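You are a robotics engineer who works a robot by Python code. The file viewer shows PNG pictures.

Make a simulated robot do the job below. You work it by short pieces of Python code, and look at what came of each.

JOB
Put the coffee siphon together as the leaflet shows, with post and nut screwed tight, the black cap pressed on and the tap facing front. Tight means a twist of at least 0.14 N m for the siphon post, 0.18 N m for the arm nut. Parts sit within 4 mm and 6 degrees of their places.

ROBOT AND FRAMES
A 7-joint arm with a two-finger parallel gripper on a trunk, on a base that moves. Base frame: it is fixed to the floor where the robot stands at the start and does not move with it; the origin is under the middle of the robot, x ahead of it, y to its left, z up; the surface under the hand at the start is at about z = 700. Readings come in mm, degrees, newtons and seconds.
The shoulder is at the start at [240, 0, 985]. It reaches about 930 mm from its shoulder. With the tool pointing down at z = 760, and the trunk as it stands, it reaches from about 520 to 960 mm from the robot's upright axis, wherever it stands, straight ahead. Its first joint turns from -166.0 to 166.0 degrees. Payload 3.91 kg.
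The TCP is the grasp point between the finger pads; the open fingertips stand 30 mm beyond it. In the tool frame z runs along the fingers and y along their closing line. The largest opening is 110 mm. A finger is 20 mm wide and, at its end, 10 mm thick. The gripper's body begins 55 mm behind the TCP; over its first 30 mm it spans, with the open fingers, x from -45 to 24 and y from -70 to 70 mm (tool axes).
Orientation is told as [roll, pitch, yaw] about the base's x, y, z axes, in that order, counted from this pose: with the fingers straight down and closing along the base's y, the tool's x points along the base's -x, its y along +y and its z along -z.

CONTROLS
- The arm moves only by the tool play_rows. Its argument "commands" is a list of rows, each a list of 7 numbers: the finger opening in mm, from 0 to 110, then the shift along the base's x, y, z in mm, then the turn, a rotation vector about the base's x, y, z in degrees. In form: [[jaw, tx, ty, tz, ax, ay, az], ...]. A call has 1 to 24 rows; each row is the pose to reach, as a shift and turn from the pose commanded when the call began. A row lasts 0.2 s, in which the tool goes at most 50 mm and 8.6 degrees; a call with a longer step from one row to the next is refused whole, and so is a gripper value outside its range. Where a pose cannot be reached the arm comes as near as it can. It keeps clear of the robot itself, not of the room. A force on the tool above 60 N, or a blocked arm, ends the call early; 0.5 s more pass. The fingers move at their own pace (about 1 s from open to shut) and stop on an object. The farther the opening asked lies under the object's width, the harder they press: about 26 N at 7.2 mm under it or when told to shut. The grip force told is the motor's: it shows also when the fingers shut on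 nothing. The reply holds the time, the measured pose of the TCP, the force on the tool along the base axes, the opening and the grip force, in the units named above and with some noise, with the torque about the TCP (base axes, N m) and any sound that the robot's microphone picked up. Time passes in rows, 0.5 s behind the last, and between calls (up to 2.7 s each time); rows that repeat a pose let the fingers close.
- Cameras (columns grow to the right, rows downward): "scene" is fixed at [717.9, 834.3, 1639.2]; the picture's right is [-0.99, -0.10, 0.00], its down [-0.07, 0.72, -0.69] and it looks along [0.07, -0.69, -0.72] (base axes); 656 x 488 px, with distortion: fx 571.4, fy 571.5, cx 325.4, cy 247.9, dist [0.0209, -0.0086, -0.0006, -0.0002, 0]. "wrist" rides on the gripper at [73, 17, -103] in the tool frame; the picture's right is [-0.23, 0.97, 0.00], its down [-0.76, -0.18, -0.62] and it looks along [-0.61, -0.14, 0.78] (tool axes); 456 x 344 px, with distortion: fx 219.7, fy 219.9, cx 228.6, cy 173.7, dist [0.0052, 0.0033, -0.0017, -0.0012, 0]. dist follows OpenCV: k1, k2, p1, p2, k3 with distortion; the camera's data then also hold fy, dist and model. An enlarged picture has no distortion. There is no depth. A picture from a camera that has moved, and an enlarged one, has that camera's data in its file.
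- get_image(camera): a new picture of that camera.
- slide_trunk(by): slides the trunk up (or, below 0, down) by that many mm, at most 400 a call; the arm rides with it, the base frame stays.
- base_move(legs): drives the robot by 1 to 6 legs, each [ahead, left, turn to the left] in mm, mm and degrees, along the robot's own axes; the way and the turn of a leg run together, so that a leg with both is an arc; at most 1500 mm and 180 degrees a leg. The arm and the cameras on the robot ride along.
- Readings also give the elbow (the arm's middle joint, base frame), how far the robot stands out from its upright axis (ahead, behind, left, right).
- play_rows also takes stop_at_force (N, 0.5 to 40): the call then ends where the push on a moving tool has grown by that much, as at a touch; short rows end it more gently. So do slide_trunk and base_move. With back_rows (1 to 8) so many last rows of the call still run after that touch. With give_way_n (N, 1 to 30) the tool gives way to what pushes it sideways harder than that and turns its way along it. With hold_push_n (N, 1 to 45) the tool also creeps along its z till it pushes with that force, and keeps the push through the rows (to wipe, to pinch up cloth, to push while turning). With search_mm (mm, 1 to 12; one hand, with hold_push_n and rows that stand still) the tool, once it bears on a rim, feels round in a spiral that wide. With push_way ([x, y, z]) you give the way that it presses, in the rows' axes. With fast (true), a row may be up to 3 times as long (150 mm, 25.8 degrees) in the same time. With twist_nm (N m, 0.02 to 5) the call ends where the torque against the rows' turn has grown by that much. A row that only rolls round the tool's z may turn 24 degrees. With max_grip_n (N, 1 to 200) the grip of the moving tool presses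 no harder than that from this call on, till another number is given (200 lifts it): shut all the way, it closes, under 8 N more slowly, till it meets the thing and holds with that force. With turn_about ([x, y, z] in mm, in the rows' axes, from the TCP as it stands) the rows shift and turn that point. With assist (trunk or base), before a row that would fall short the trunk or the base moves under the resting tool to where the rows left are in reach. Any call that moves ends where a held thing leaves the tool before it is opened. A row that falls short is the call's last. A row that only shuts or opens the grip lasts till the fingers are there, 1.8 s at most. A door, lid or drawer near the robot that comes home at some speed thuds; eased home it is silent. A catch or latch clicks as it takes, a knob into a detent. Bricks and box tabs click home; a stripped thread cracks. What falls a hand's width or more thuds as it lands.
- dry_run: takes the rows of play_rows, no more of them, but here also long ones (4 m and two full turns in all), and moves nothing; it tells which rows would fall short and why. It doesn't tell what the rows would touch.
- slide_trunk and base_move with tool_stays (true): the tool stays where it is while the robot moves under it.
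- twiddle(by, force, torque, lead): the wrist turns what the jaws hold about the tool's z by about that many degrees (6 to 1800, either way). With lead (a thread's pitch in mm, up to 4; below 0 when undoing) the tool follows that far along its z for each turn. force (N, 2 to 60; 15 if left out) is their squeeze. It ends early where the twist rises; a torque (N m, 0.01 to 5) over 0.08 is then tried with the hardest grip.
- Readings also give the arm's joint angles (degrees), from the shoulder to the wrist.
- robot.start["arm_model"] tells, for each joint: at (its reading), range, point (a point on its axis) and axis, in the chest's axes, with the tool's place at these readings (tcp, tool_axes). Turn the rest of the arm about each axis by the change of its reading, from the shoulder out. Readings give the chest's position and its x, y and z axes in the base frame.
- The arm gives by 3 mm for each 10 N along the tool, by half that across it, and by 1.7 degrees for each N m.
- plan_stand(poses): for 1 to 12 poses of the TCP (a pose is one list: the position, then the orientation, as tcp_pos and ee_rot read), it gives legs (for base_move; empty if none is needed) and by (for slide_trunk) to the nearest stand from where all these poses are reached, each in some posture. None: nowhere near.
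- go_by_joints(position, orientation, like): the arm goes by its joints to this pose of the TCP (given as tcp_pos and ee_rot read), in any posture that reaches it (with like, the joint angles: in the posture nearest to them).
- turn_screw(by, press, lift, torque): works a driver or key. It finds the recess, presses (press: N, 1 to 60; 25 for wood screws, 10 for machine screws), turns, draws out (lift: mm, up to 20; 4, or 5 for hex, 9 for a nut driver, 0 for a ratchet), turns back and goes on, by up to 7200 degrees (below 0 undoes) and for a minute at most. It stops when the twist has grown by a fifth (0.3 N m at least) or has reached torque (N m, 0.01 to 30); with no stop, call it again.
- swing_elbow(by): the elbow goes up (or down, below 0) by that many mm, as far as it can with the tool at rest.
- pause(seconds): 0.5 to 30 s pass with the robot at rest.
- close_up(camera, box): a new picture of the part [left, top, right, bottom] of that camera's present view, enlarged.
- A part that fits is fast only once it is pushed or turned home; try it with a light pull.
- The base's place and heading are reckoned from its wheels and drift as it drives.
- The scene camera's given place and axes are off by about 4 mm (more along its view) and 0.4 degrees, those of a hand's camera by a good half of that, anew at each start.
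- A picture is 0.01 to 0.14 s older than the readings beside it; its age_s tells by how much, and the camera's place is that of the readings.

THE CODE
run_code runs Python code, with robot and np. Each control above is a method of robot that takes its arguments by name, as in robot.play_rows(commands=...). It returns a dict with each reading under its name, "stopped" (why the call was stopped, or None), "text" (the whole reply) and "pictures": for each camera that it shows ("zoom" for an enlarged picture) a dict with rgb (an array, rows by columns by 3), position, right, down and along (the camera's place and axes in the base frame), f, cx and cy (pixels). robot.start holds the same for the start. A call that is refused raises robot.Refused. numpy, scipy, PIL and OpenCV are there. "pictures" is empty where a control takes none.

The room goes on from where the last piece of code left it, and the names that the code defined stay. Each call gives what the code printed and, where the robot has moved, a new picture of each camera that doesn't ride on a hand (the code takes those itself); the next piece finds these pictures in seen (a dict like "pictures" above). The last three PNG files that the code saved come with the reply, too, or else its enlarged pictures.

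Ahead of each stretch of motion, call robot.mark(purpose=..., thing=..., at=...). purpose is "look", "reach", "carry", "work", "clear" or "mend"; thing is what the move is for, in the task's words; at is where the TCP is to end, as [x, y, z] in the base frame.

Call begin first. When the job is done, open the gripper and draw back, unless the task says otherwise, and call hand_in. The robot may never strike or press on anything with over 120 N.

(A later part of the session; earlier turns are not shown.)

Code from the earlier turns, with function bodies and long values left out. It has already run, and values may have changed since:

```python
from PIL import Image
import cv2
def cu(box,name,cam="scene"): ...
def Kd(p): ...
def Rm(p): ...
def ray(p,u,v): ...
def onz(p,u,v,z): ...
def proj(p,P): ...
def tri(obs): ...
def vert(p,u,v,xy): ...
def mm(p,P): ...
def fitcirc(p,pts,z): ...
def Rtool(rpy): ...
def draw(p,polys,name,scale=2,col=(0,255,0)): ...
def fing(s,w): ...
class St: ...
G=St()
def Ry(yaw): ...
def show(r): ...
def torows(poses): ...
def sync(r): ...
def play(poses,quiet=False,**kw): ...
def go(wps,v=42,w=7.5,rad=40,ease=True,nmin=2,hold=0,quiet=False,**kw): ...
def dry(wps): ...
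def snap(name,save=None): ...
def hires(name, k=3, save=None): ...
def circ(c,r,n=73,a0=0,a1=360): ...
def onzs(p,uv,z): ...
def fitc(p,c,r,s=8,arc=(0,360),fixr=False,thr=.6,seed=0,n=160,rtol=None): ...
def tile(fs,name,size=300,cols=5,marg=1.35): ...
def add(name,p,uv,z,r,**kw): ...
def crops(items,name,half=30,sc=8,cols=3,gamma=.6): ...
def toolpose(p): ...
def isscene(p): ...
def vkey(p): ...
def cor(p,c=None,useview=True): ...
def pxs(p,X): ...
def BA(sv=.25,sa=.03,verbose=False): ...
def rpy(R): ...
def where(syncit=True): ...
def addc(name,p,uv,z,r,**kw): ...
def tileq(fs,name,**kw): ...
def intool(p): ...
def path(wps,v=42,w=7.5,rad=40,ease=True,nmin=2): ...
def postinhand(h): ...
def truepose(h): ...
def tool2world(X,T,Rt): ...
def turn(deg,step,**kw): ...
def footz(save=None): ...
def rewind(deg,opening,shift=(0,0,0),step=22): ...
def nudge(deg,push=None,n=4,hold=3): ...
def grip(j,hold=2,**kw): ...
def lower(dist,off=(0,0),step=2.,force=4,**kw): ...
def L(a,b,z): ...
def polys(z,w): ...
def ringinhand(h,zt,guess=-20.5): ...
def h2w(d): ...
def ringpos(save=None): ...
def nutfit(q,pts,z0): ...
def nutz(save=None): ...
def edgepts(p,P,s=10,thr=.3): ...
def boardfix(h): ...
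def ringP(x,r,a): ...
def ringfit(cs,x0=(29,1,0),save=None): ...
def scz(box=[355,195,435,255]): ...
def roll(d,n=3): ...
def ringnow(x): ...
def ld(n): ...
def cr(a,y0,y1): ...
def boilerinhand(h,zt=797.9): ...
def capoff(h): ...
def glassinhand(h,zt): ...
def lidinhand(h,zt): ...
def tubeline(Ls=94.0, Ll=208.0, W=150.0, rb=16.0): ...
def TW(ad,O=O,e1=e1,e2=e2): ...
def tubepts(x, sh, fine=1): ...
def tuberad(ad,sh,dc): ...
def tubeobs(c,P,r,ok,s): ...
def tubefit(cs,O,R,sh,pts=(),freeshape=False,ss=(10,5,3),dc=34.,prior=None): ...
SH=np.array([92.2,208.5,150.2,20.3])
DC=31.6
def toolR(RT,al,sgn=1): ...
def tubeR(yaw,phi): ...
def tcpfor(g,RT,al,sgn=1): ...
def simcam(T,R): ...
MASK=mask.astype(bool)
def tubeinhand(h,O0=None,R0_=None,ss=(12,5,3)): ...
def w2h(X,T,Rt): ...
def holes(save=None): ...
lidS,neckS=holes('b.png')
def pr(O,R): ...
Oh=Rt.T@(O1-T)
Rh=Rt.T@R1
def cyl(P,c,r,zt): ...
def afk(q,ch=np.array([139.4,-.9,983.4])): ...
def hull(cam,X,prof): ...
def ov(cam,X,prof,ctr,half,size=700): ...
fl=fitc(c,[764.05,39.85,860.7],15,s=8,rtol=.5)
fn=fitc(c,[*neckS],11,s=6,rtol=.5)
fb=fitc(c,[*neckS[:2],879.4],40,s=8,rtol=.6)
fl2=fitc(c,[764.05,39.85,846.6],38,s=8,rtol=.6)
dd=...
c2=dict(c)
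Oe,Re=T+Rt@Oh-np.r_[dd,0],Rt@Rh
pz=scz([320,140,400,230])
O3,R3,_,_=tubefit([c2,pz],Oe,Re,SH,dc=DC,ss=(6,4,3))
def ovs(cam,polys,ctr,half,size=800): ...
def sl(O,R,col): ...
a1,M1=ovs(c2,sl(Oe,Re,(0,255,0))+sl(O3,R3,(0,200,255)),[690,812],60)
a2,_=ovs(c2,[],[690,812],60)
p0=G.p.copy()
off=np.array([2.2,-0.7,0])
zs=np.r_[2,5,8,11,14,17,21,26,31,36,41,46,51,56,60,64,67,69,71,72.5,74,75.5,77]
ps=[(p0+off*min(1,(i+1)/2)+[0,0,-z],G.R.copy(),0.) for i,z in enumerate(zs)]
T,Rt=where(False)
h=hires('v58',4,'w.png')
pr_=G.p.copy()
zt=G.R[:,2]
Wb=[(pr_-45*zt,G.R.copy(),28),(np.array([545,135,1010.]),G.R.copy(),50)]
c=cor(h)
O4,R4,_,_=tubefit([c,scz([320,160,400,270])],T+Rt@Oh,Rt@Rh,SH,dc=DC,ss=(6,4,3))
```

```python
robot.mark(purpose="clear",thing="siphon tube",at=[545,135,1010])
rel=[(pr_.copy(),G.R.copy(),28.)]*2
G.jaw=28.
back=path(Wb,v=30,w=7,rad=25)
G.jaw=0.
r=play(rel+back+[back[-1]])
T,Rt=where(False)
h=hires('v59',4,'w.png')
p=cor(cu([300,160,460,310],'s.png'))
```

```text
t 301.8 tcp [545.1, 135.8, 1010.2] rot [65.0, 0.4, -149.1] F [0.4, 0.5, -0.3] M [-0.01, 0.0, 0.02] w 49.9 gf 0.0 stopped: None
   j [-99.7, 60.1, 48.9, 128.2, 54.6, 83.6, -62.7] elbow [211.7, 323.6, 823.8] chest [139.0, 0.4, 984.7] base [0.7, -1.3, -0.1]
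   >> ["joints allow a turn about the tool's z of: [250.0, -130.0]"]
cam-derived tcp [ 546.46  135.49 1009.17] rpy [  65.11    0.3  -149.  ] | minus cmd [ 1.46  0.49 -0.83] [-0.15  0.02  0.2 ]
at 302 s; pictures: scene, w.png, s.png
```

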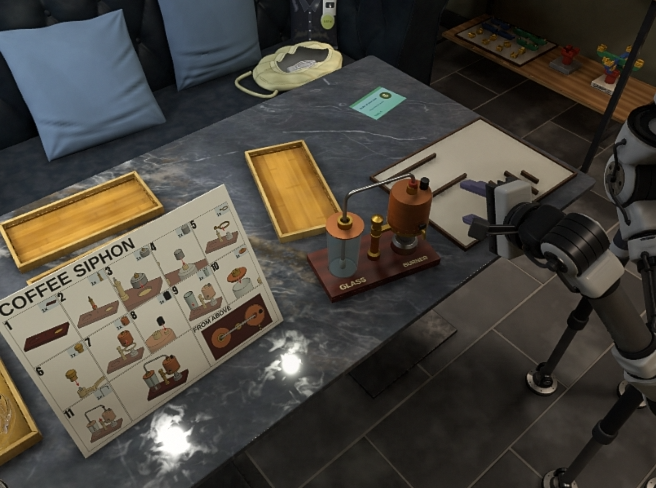

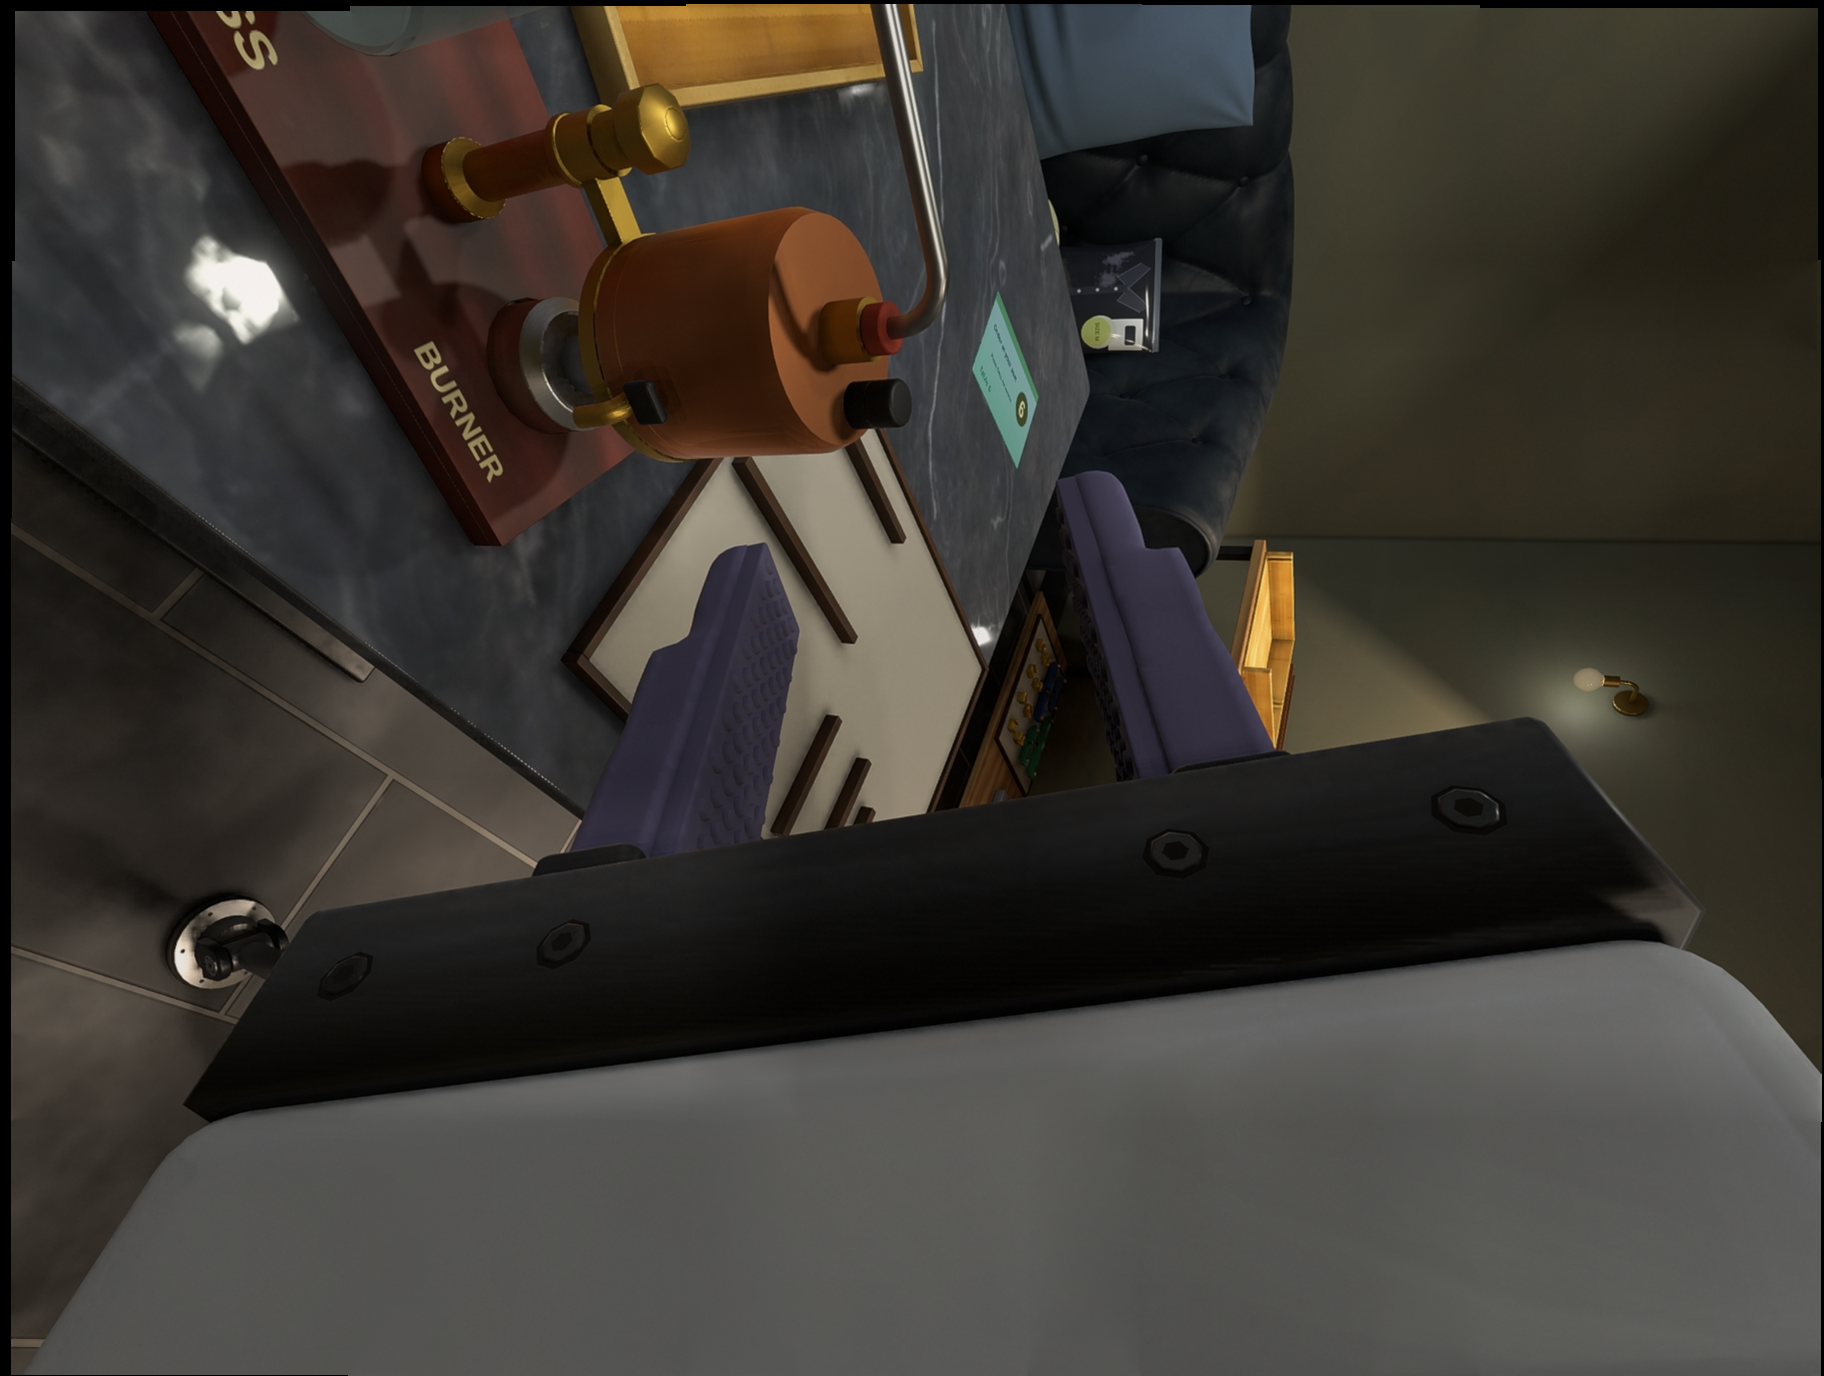

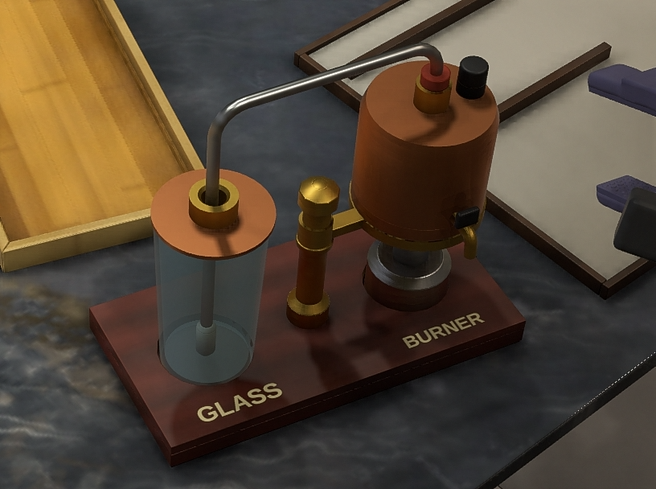

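```python
c=cor(h);c['mask']=MASK
lh,nk=holes()
z1=scz([320,160,440,280])
O5,R5,_,_=tubefit([c,z1],np.array([637,-37.5,927.]),tubeR(31,90),SH,dc=DC,ss=(8,4,3))
print('collar',O5+DC*R5[:,1],'filter',O5+SH[2]*R5[:,0]+SH[1]*R5[:,1],'heading',np.degrees(np.arctan2(R5[1,0],R5[0,0])),'tilt',np.degrees(np.arccos(-R5[2,1])))
P,_,_=tubepts(np.r_[O5,0,0,0,R5.ravel()],SH)
A=draw(z1,[P],None,scale=1.5)
zw=cor(robot.close_up(camera='wrist',box=[190,60,246,116])['pictures']['zoom'])
zs_=scz([395,165,440,205])
def rs(im,hh=700): 
    im=(255*(im/255.)**.75).astype(np.uint8);return cv2.resize(im,(int(im.shape[1]*hh/im.shape[0]),hh),interpolation=cv2.INTER_CUBIC)
Image.fromarray(np.hstack([rs(zw['rgb']),rs(zs_['rgb'])])).save('t.png')
Image.fromarray(A).save('s.png')
l3=robot.close_up(camera='scene',box=[195,280,285,370])['pictures']['zoom']
Image.fromarray(rs(l3['rgb'],900)).save('l.png')
```

```text
[763.9   39.37 860.7 ] 15.02 0.9125
[763.94  39.28 846.6 ] 38.04 0.94375
[636.54 -37.56 895.4 ] 10.92 0.41875
[636.67 -37.62 879.4 ] 40.0 0.8375
origin [635.98 -37.03 927.51] a [0.8597, 0.5108, -0.0025] d [0.0029, -0.0098, -0.9999] shape [ 92.2 208.5 150.2  20.3] 31.6 n [18, 49] inl 0.94
collar [636.07 -37.34 895.91] filter [765.71  37.65 718.64] heading 30.716607020554573 tilt 0.585738496662103
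at 302 s; pictures: t.png, s.png, l.png
```

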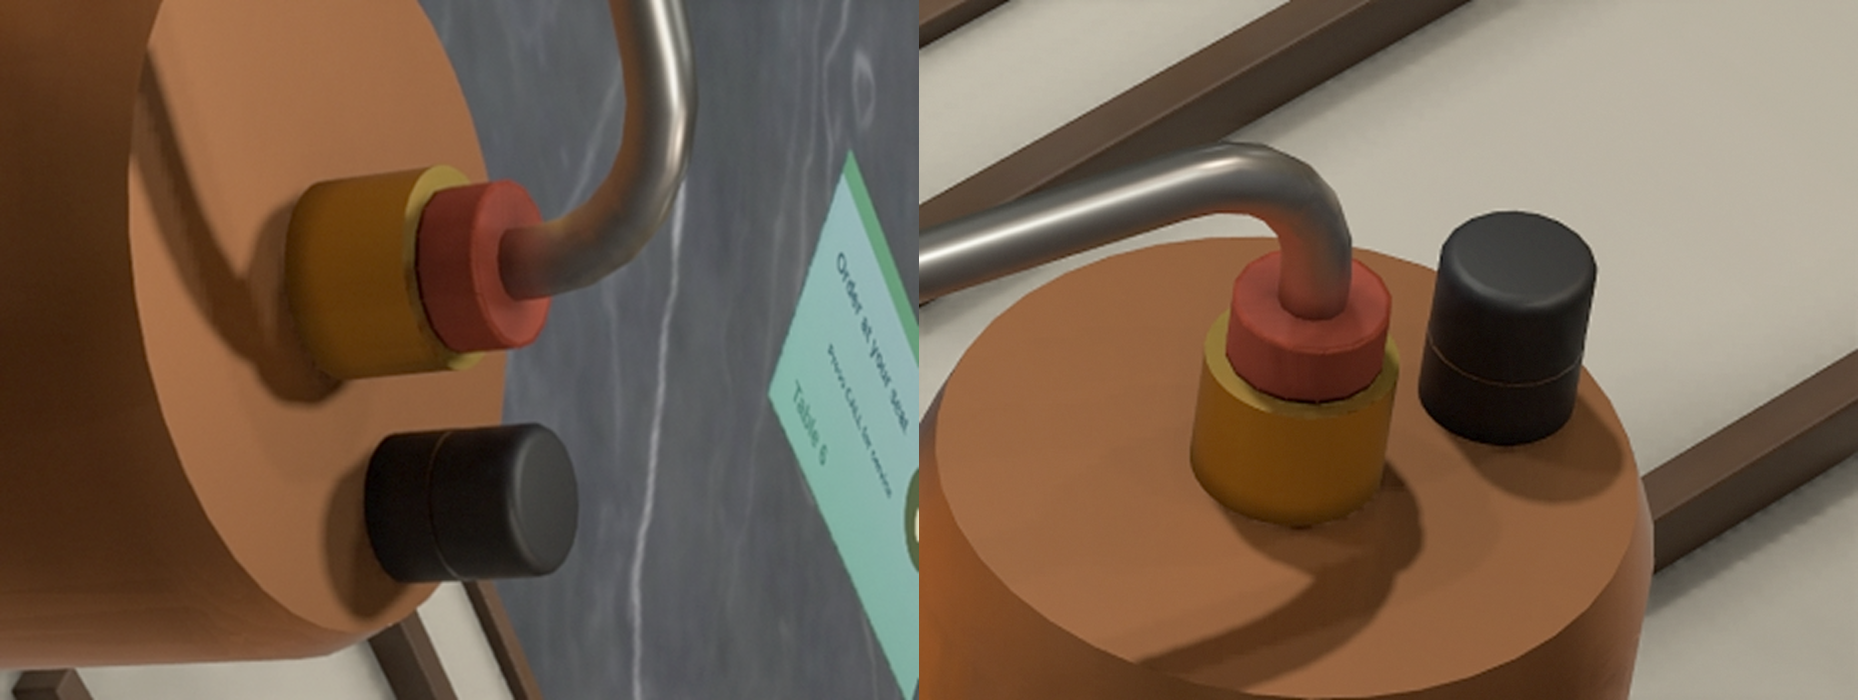

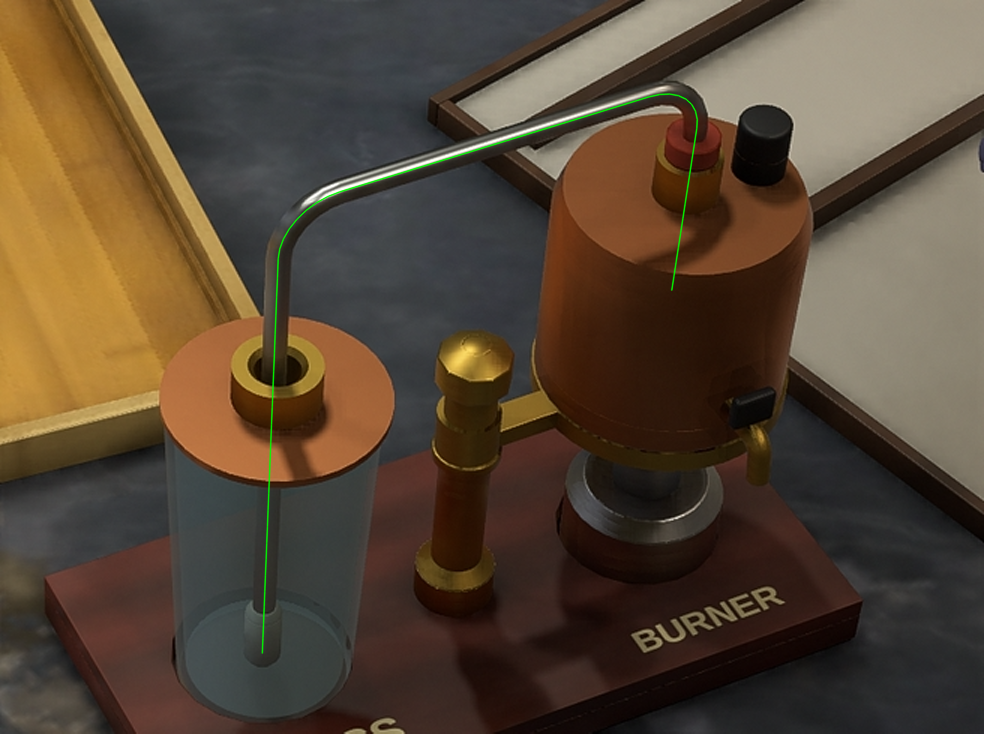

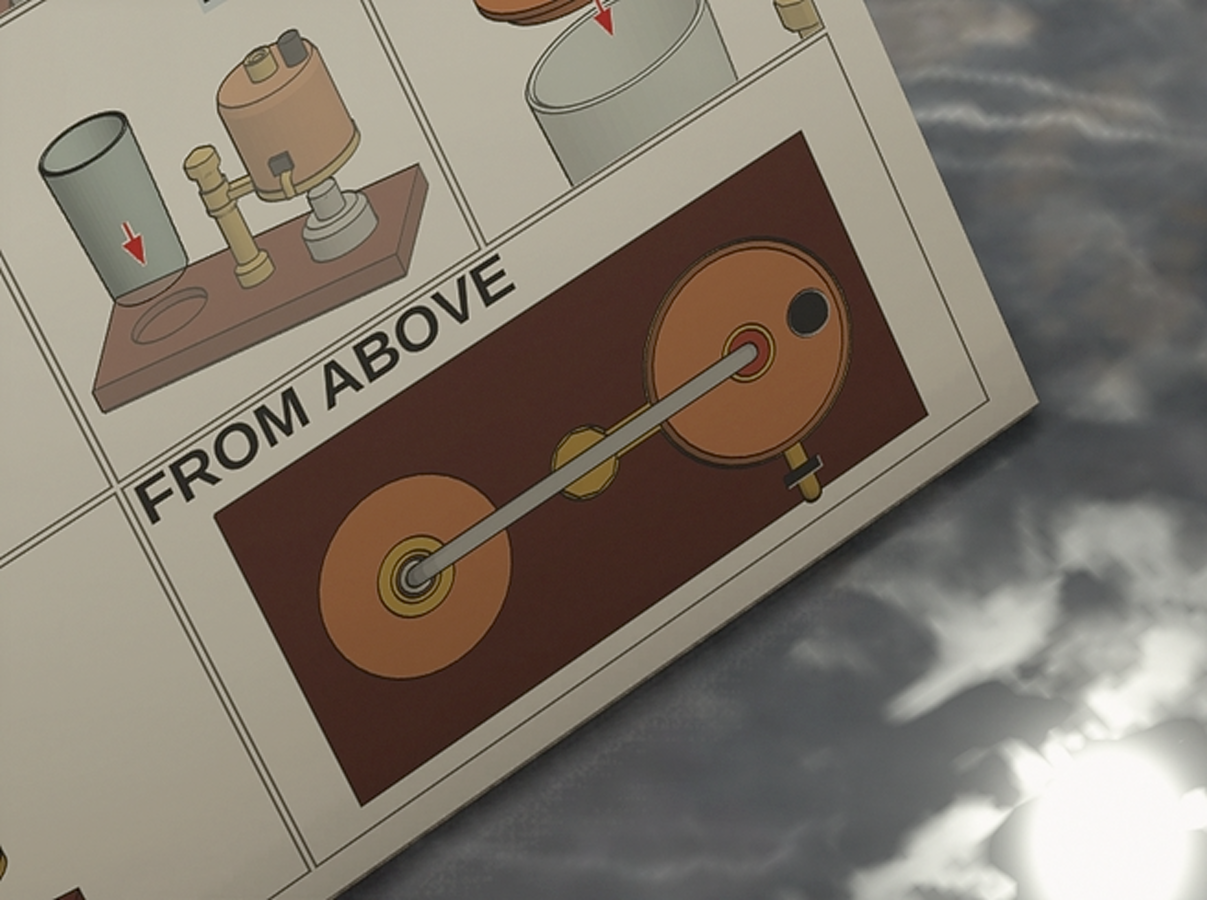

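```python
bc=np.array([636.7,-37.6])
def dirv(t): return np.array([np.cos(np.radians(t)),np.sin(np.radians(t))])
# tap spout end and cap top picked in the scene zoom (1.5x) and the wrist mosaic
def ray(cam,u,v):
    d=np.array(cam['along'])+(u-cam['cx'])/cam['f']*np.array(cam['right'])+(v-cam['cy'])/cam['f']*np.array(cam['down']);return np.array(cam['position']),d/np.linalg.norm(d)
def meet(rs_):
    A_=sum(np.eye(3)-np.outer(d,d) for o,d in rs_);b=sum((np.eye(3)-np.outer(d,d))@o for o,d in rs_);X=np.linalg.solve(A_,b)
    return X,[float(np.linalg.norm(np.cross(X-o,d)).round(2)) for o,d in rs_]
for nm,us,uw in (('spout',(758,476),(579,416)),('cap',(766,122),(899,403))):
    X,e=meet([ray(z1,(us[0]+.5)/1.5-.5,(us[1]+.5)/1.5-.5),ray(c,*uw)]);v=X[:2]-bc
    print(nm,X,e,'r',np.hypot(*v).round(1),'heading',np.degrees(np.arctan2(v[1],v[0]))%360)
s0=robot.start['pictures']['scene']['rgb'];s1=robot.get_image(camera='scene')['pictures']['scene']['rgb']
Image.fromarray(np.hstack([s0,s1])).save('s.png')
```

```text
spout [604.44  22.67 810.48] [0.16, 0.16] r 68.4 heading 118.15709657665226
cap [613.07 -49.73 900.9 ] [0.47, 0.47] r 26.6 heading 207.16758946598736
at 302 s; pictures: s.png
```

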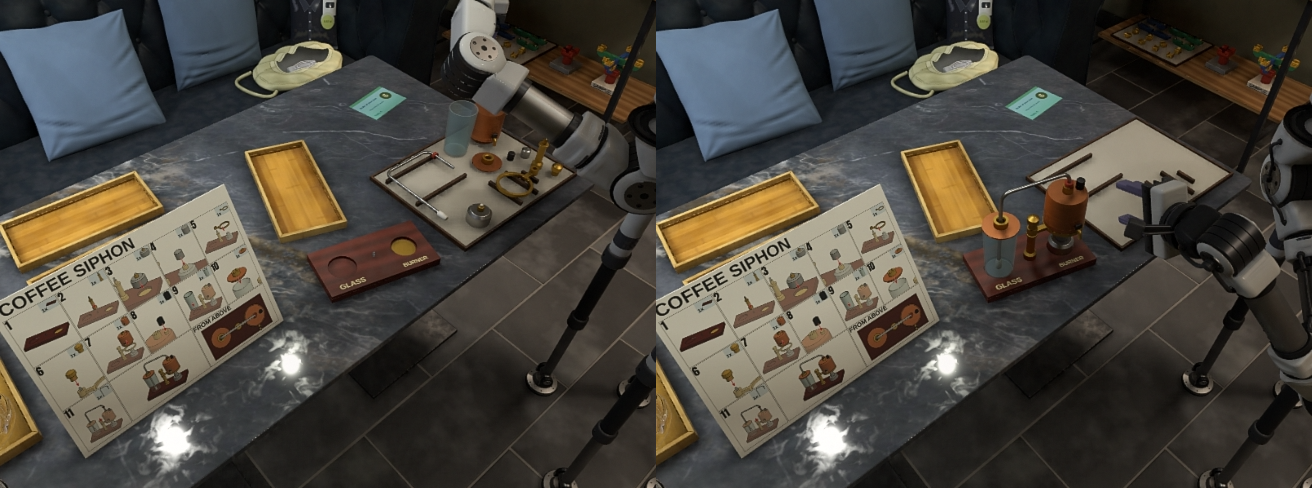

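Request:
hand_in()

```text
Handed in.
```

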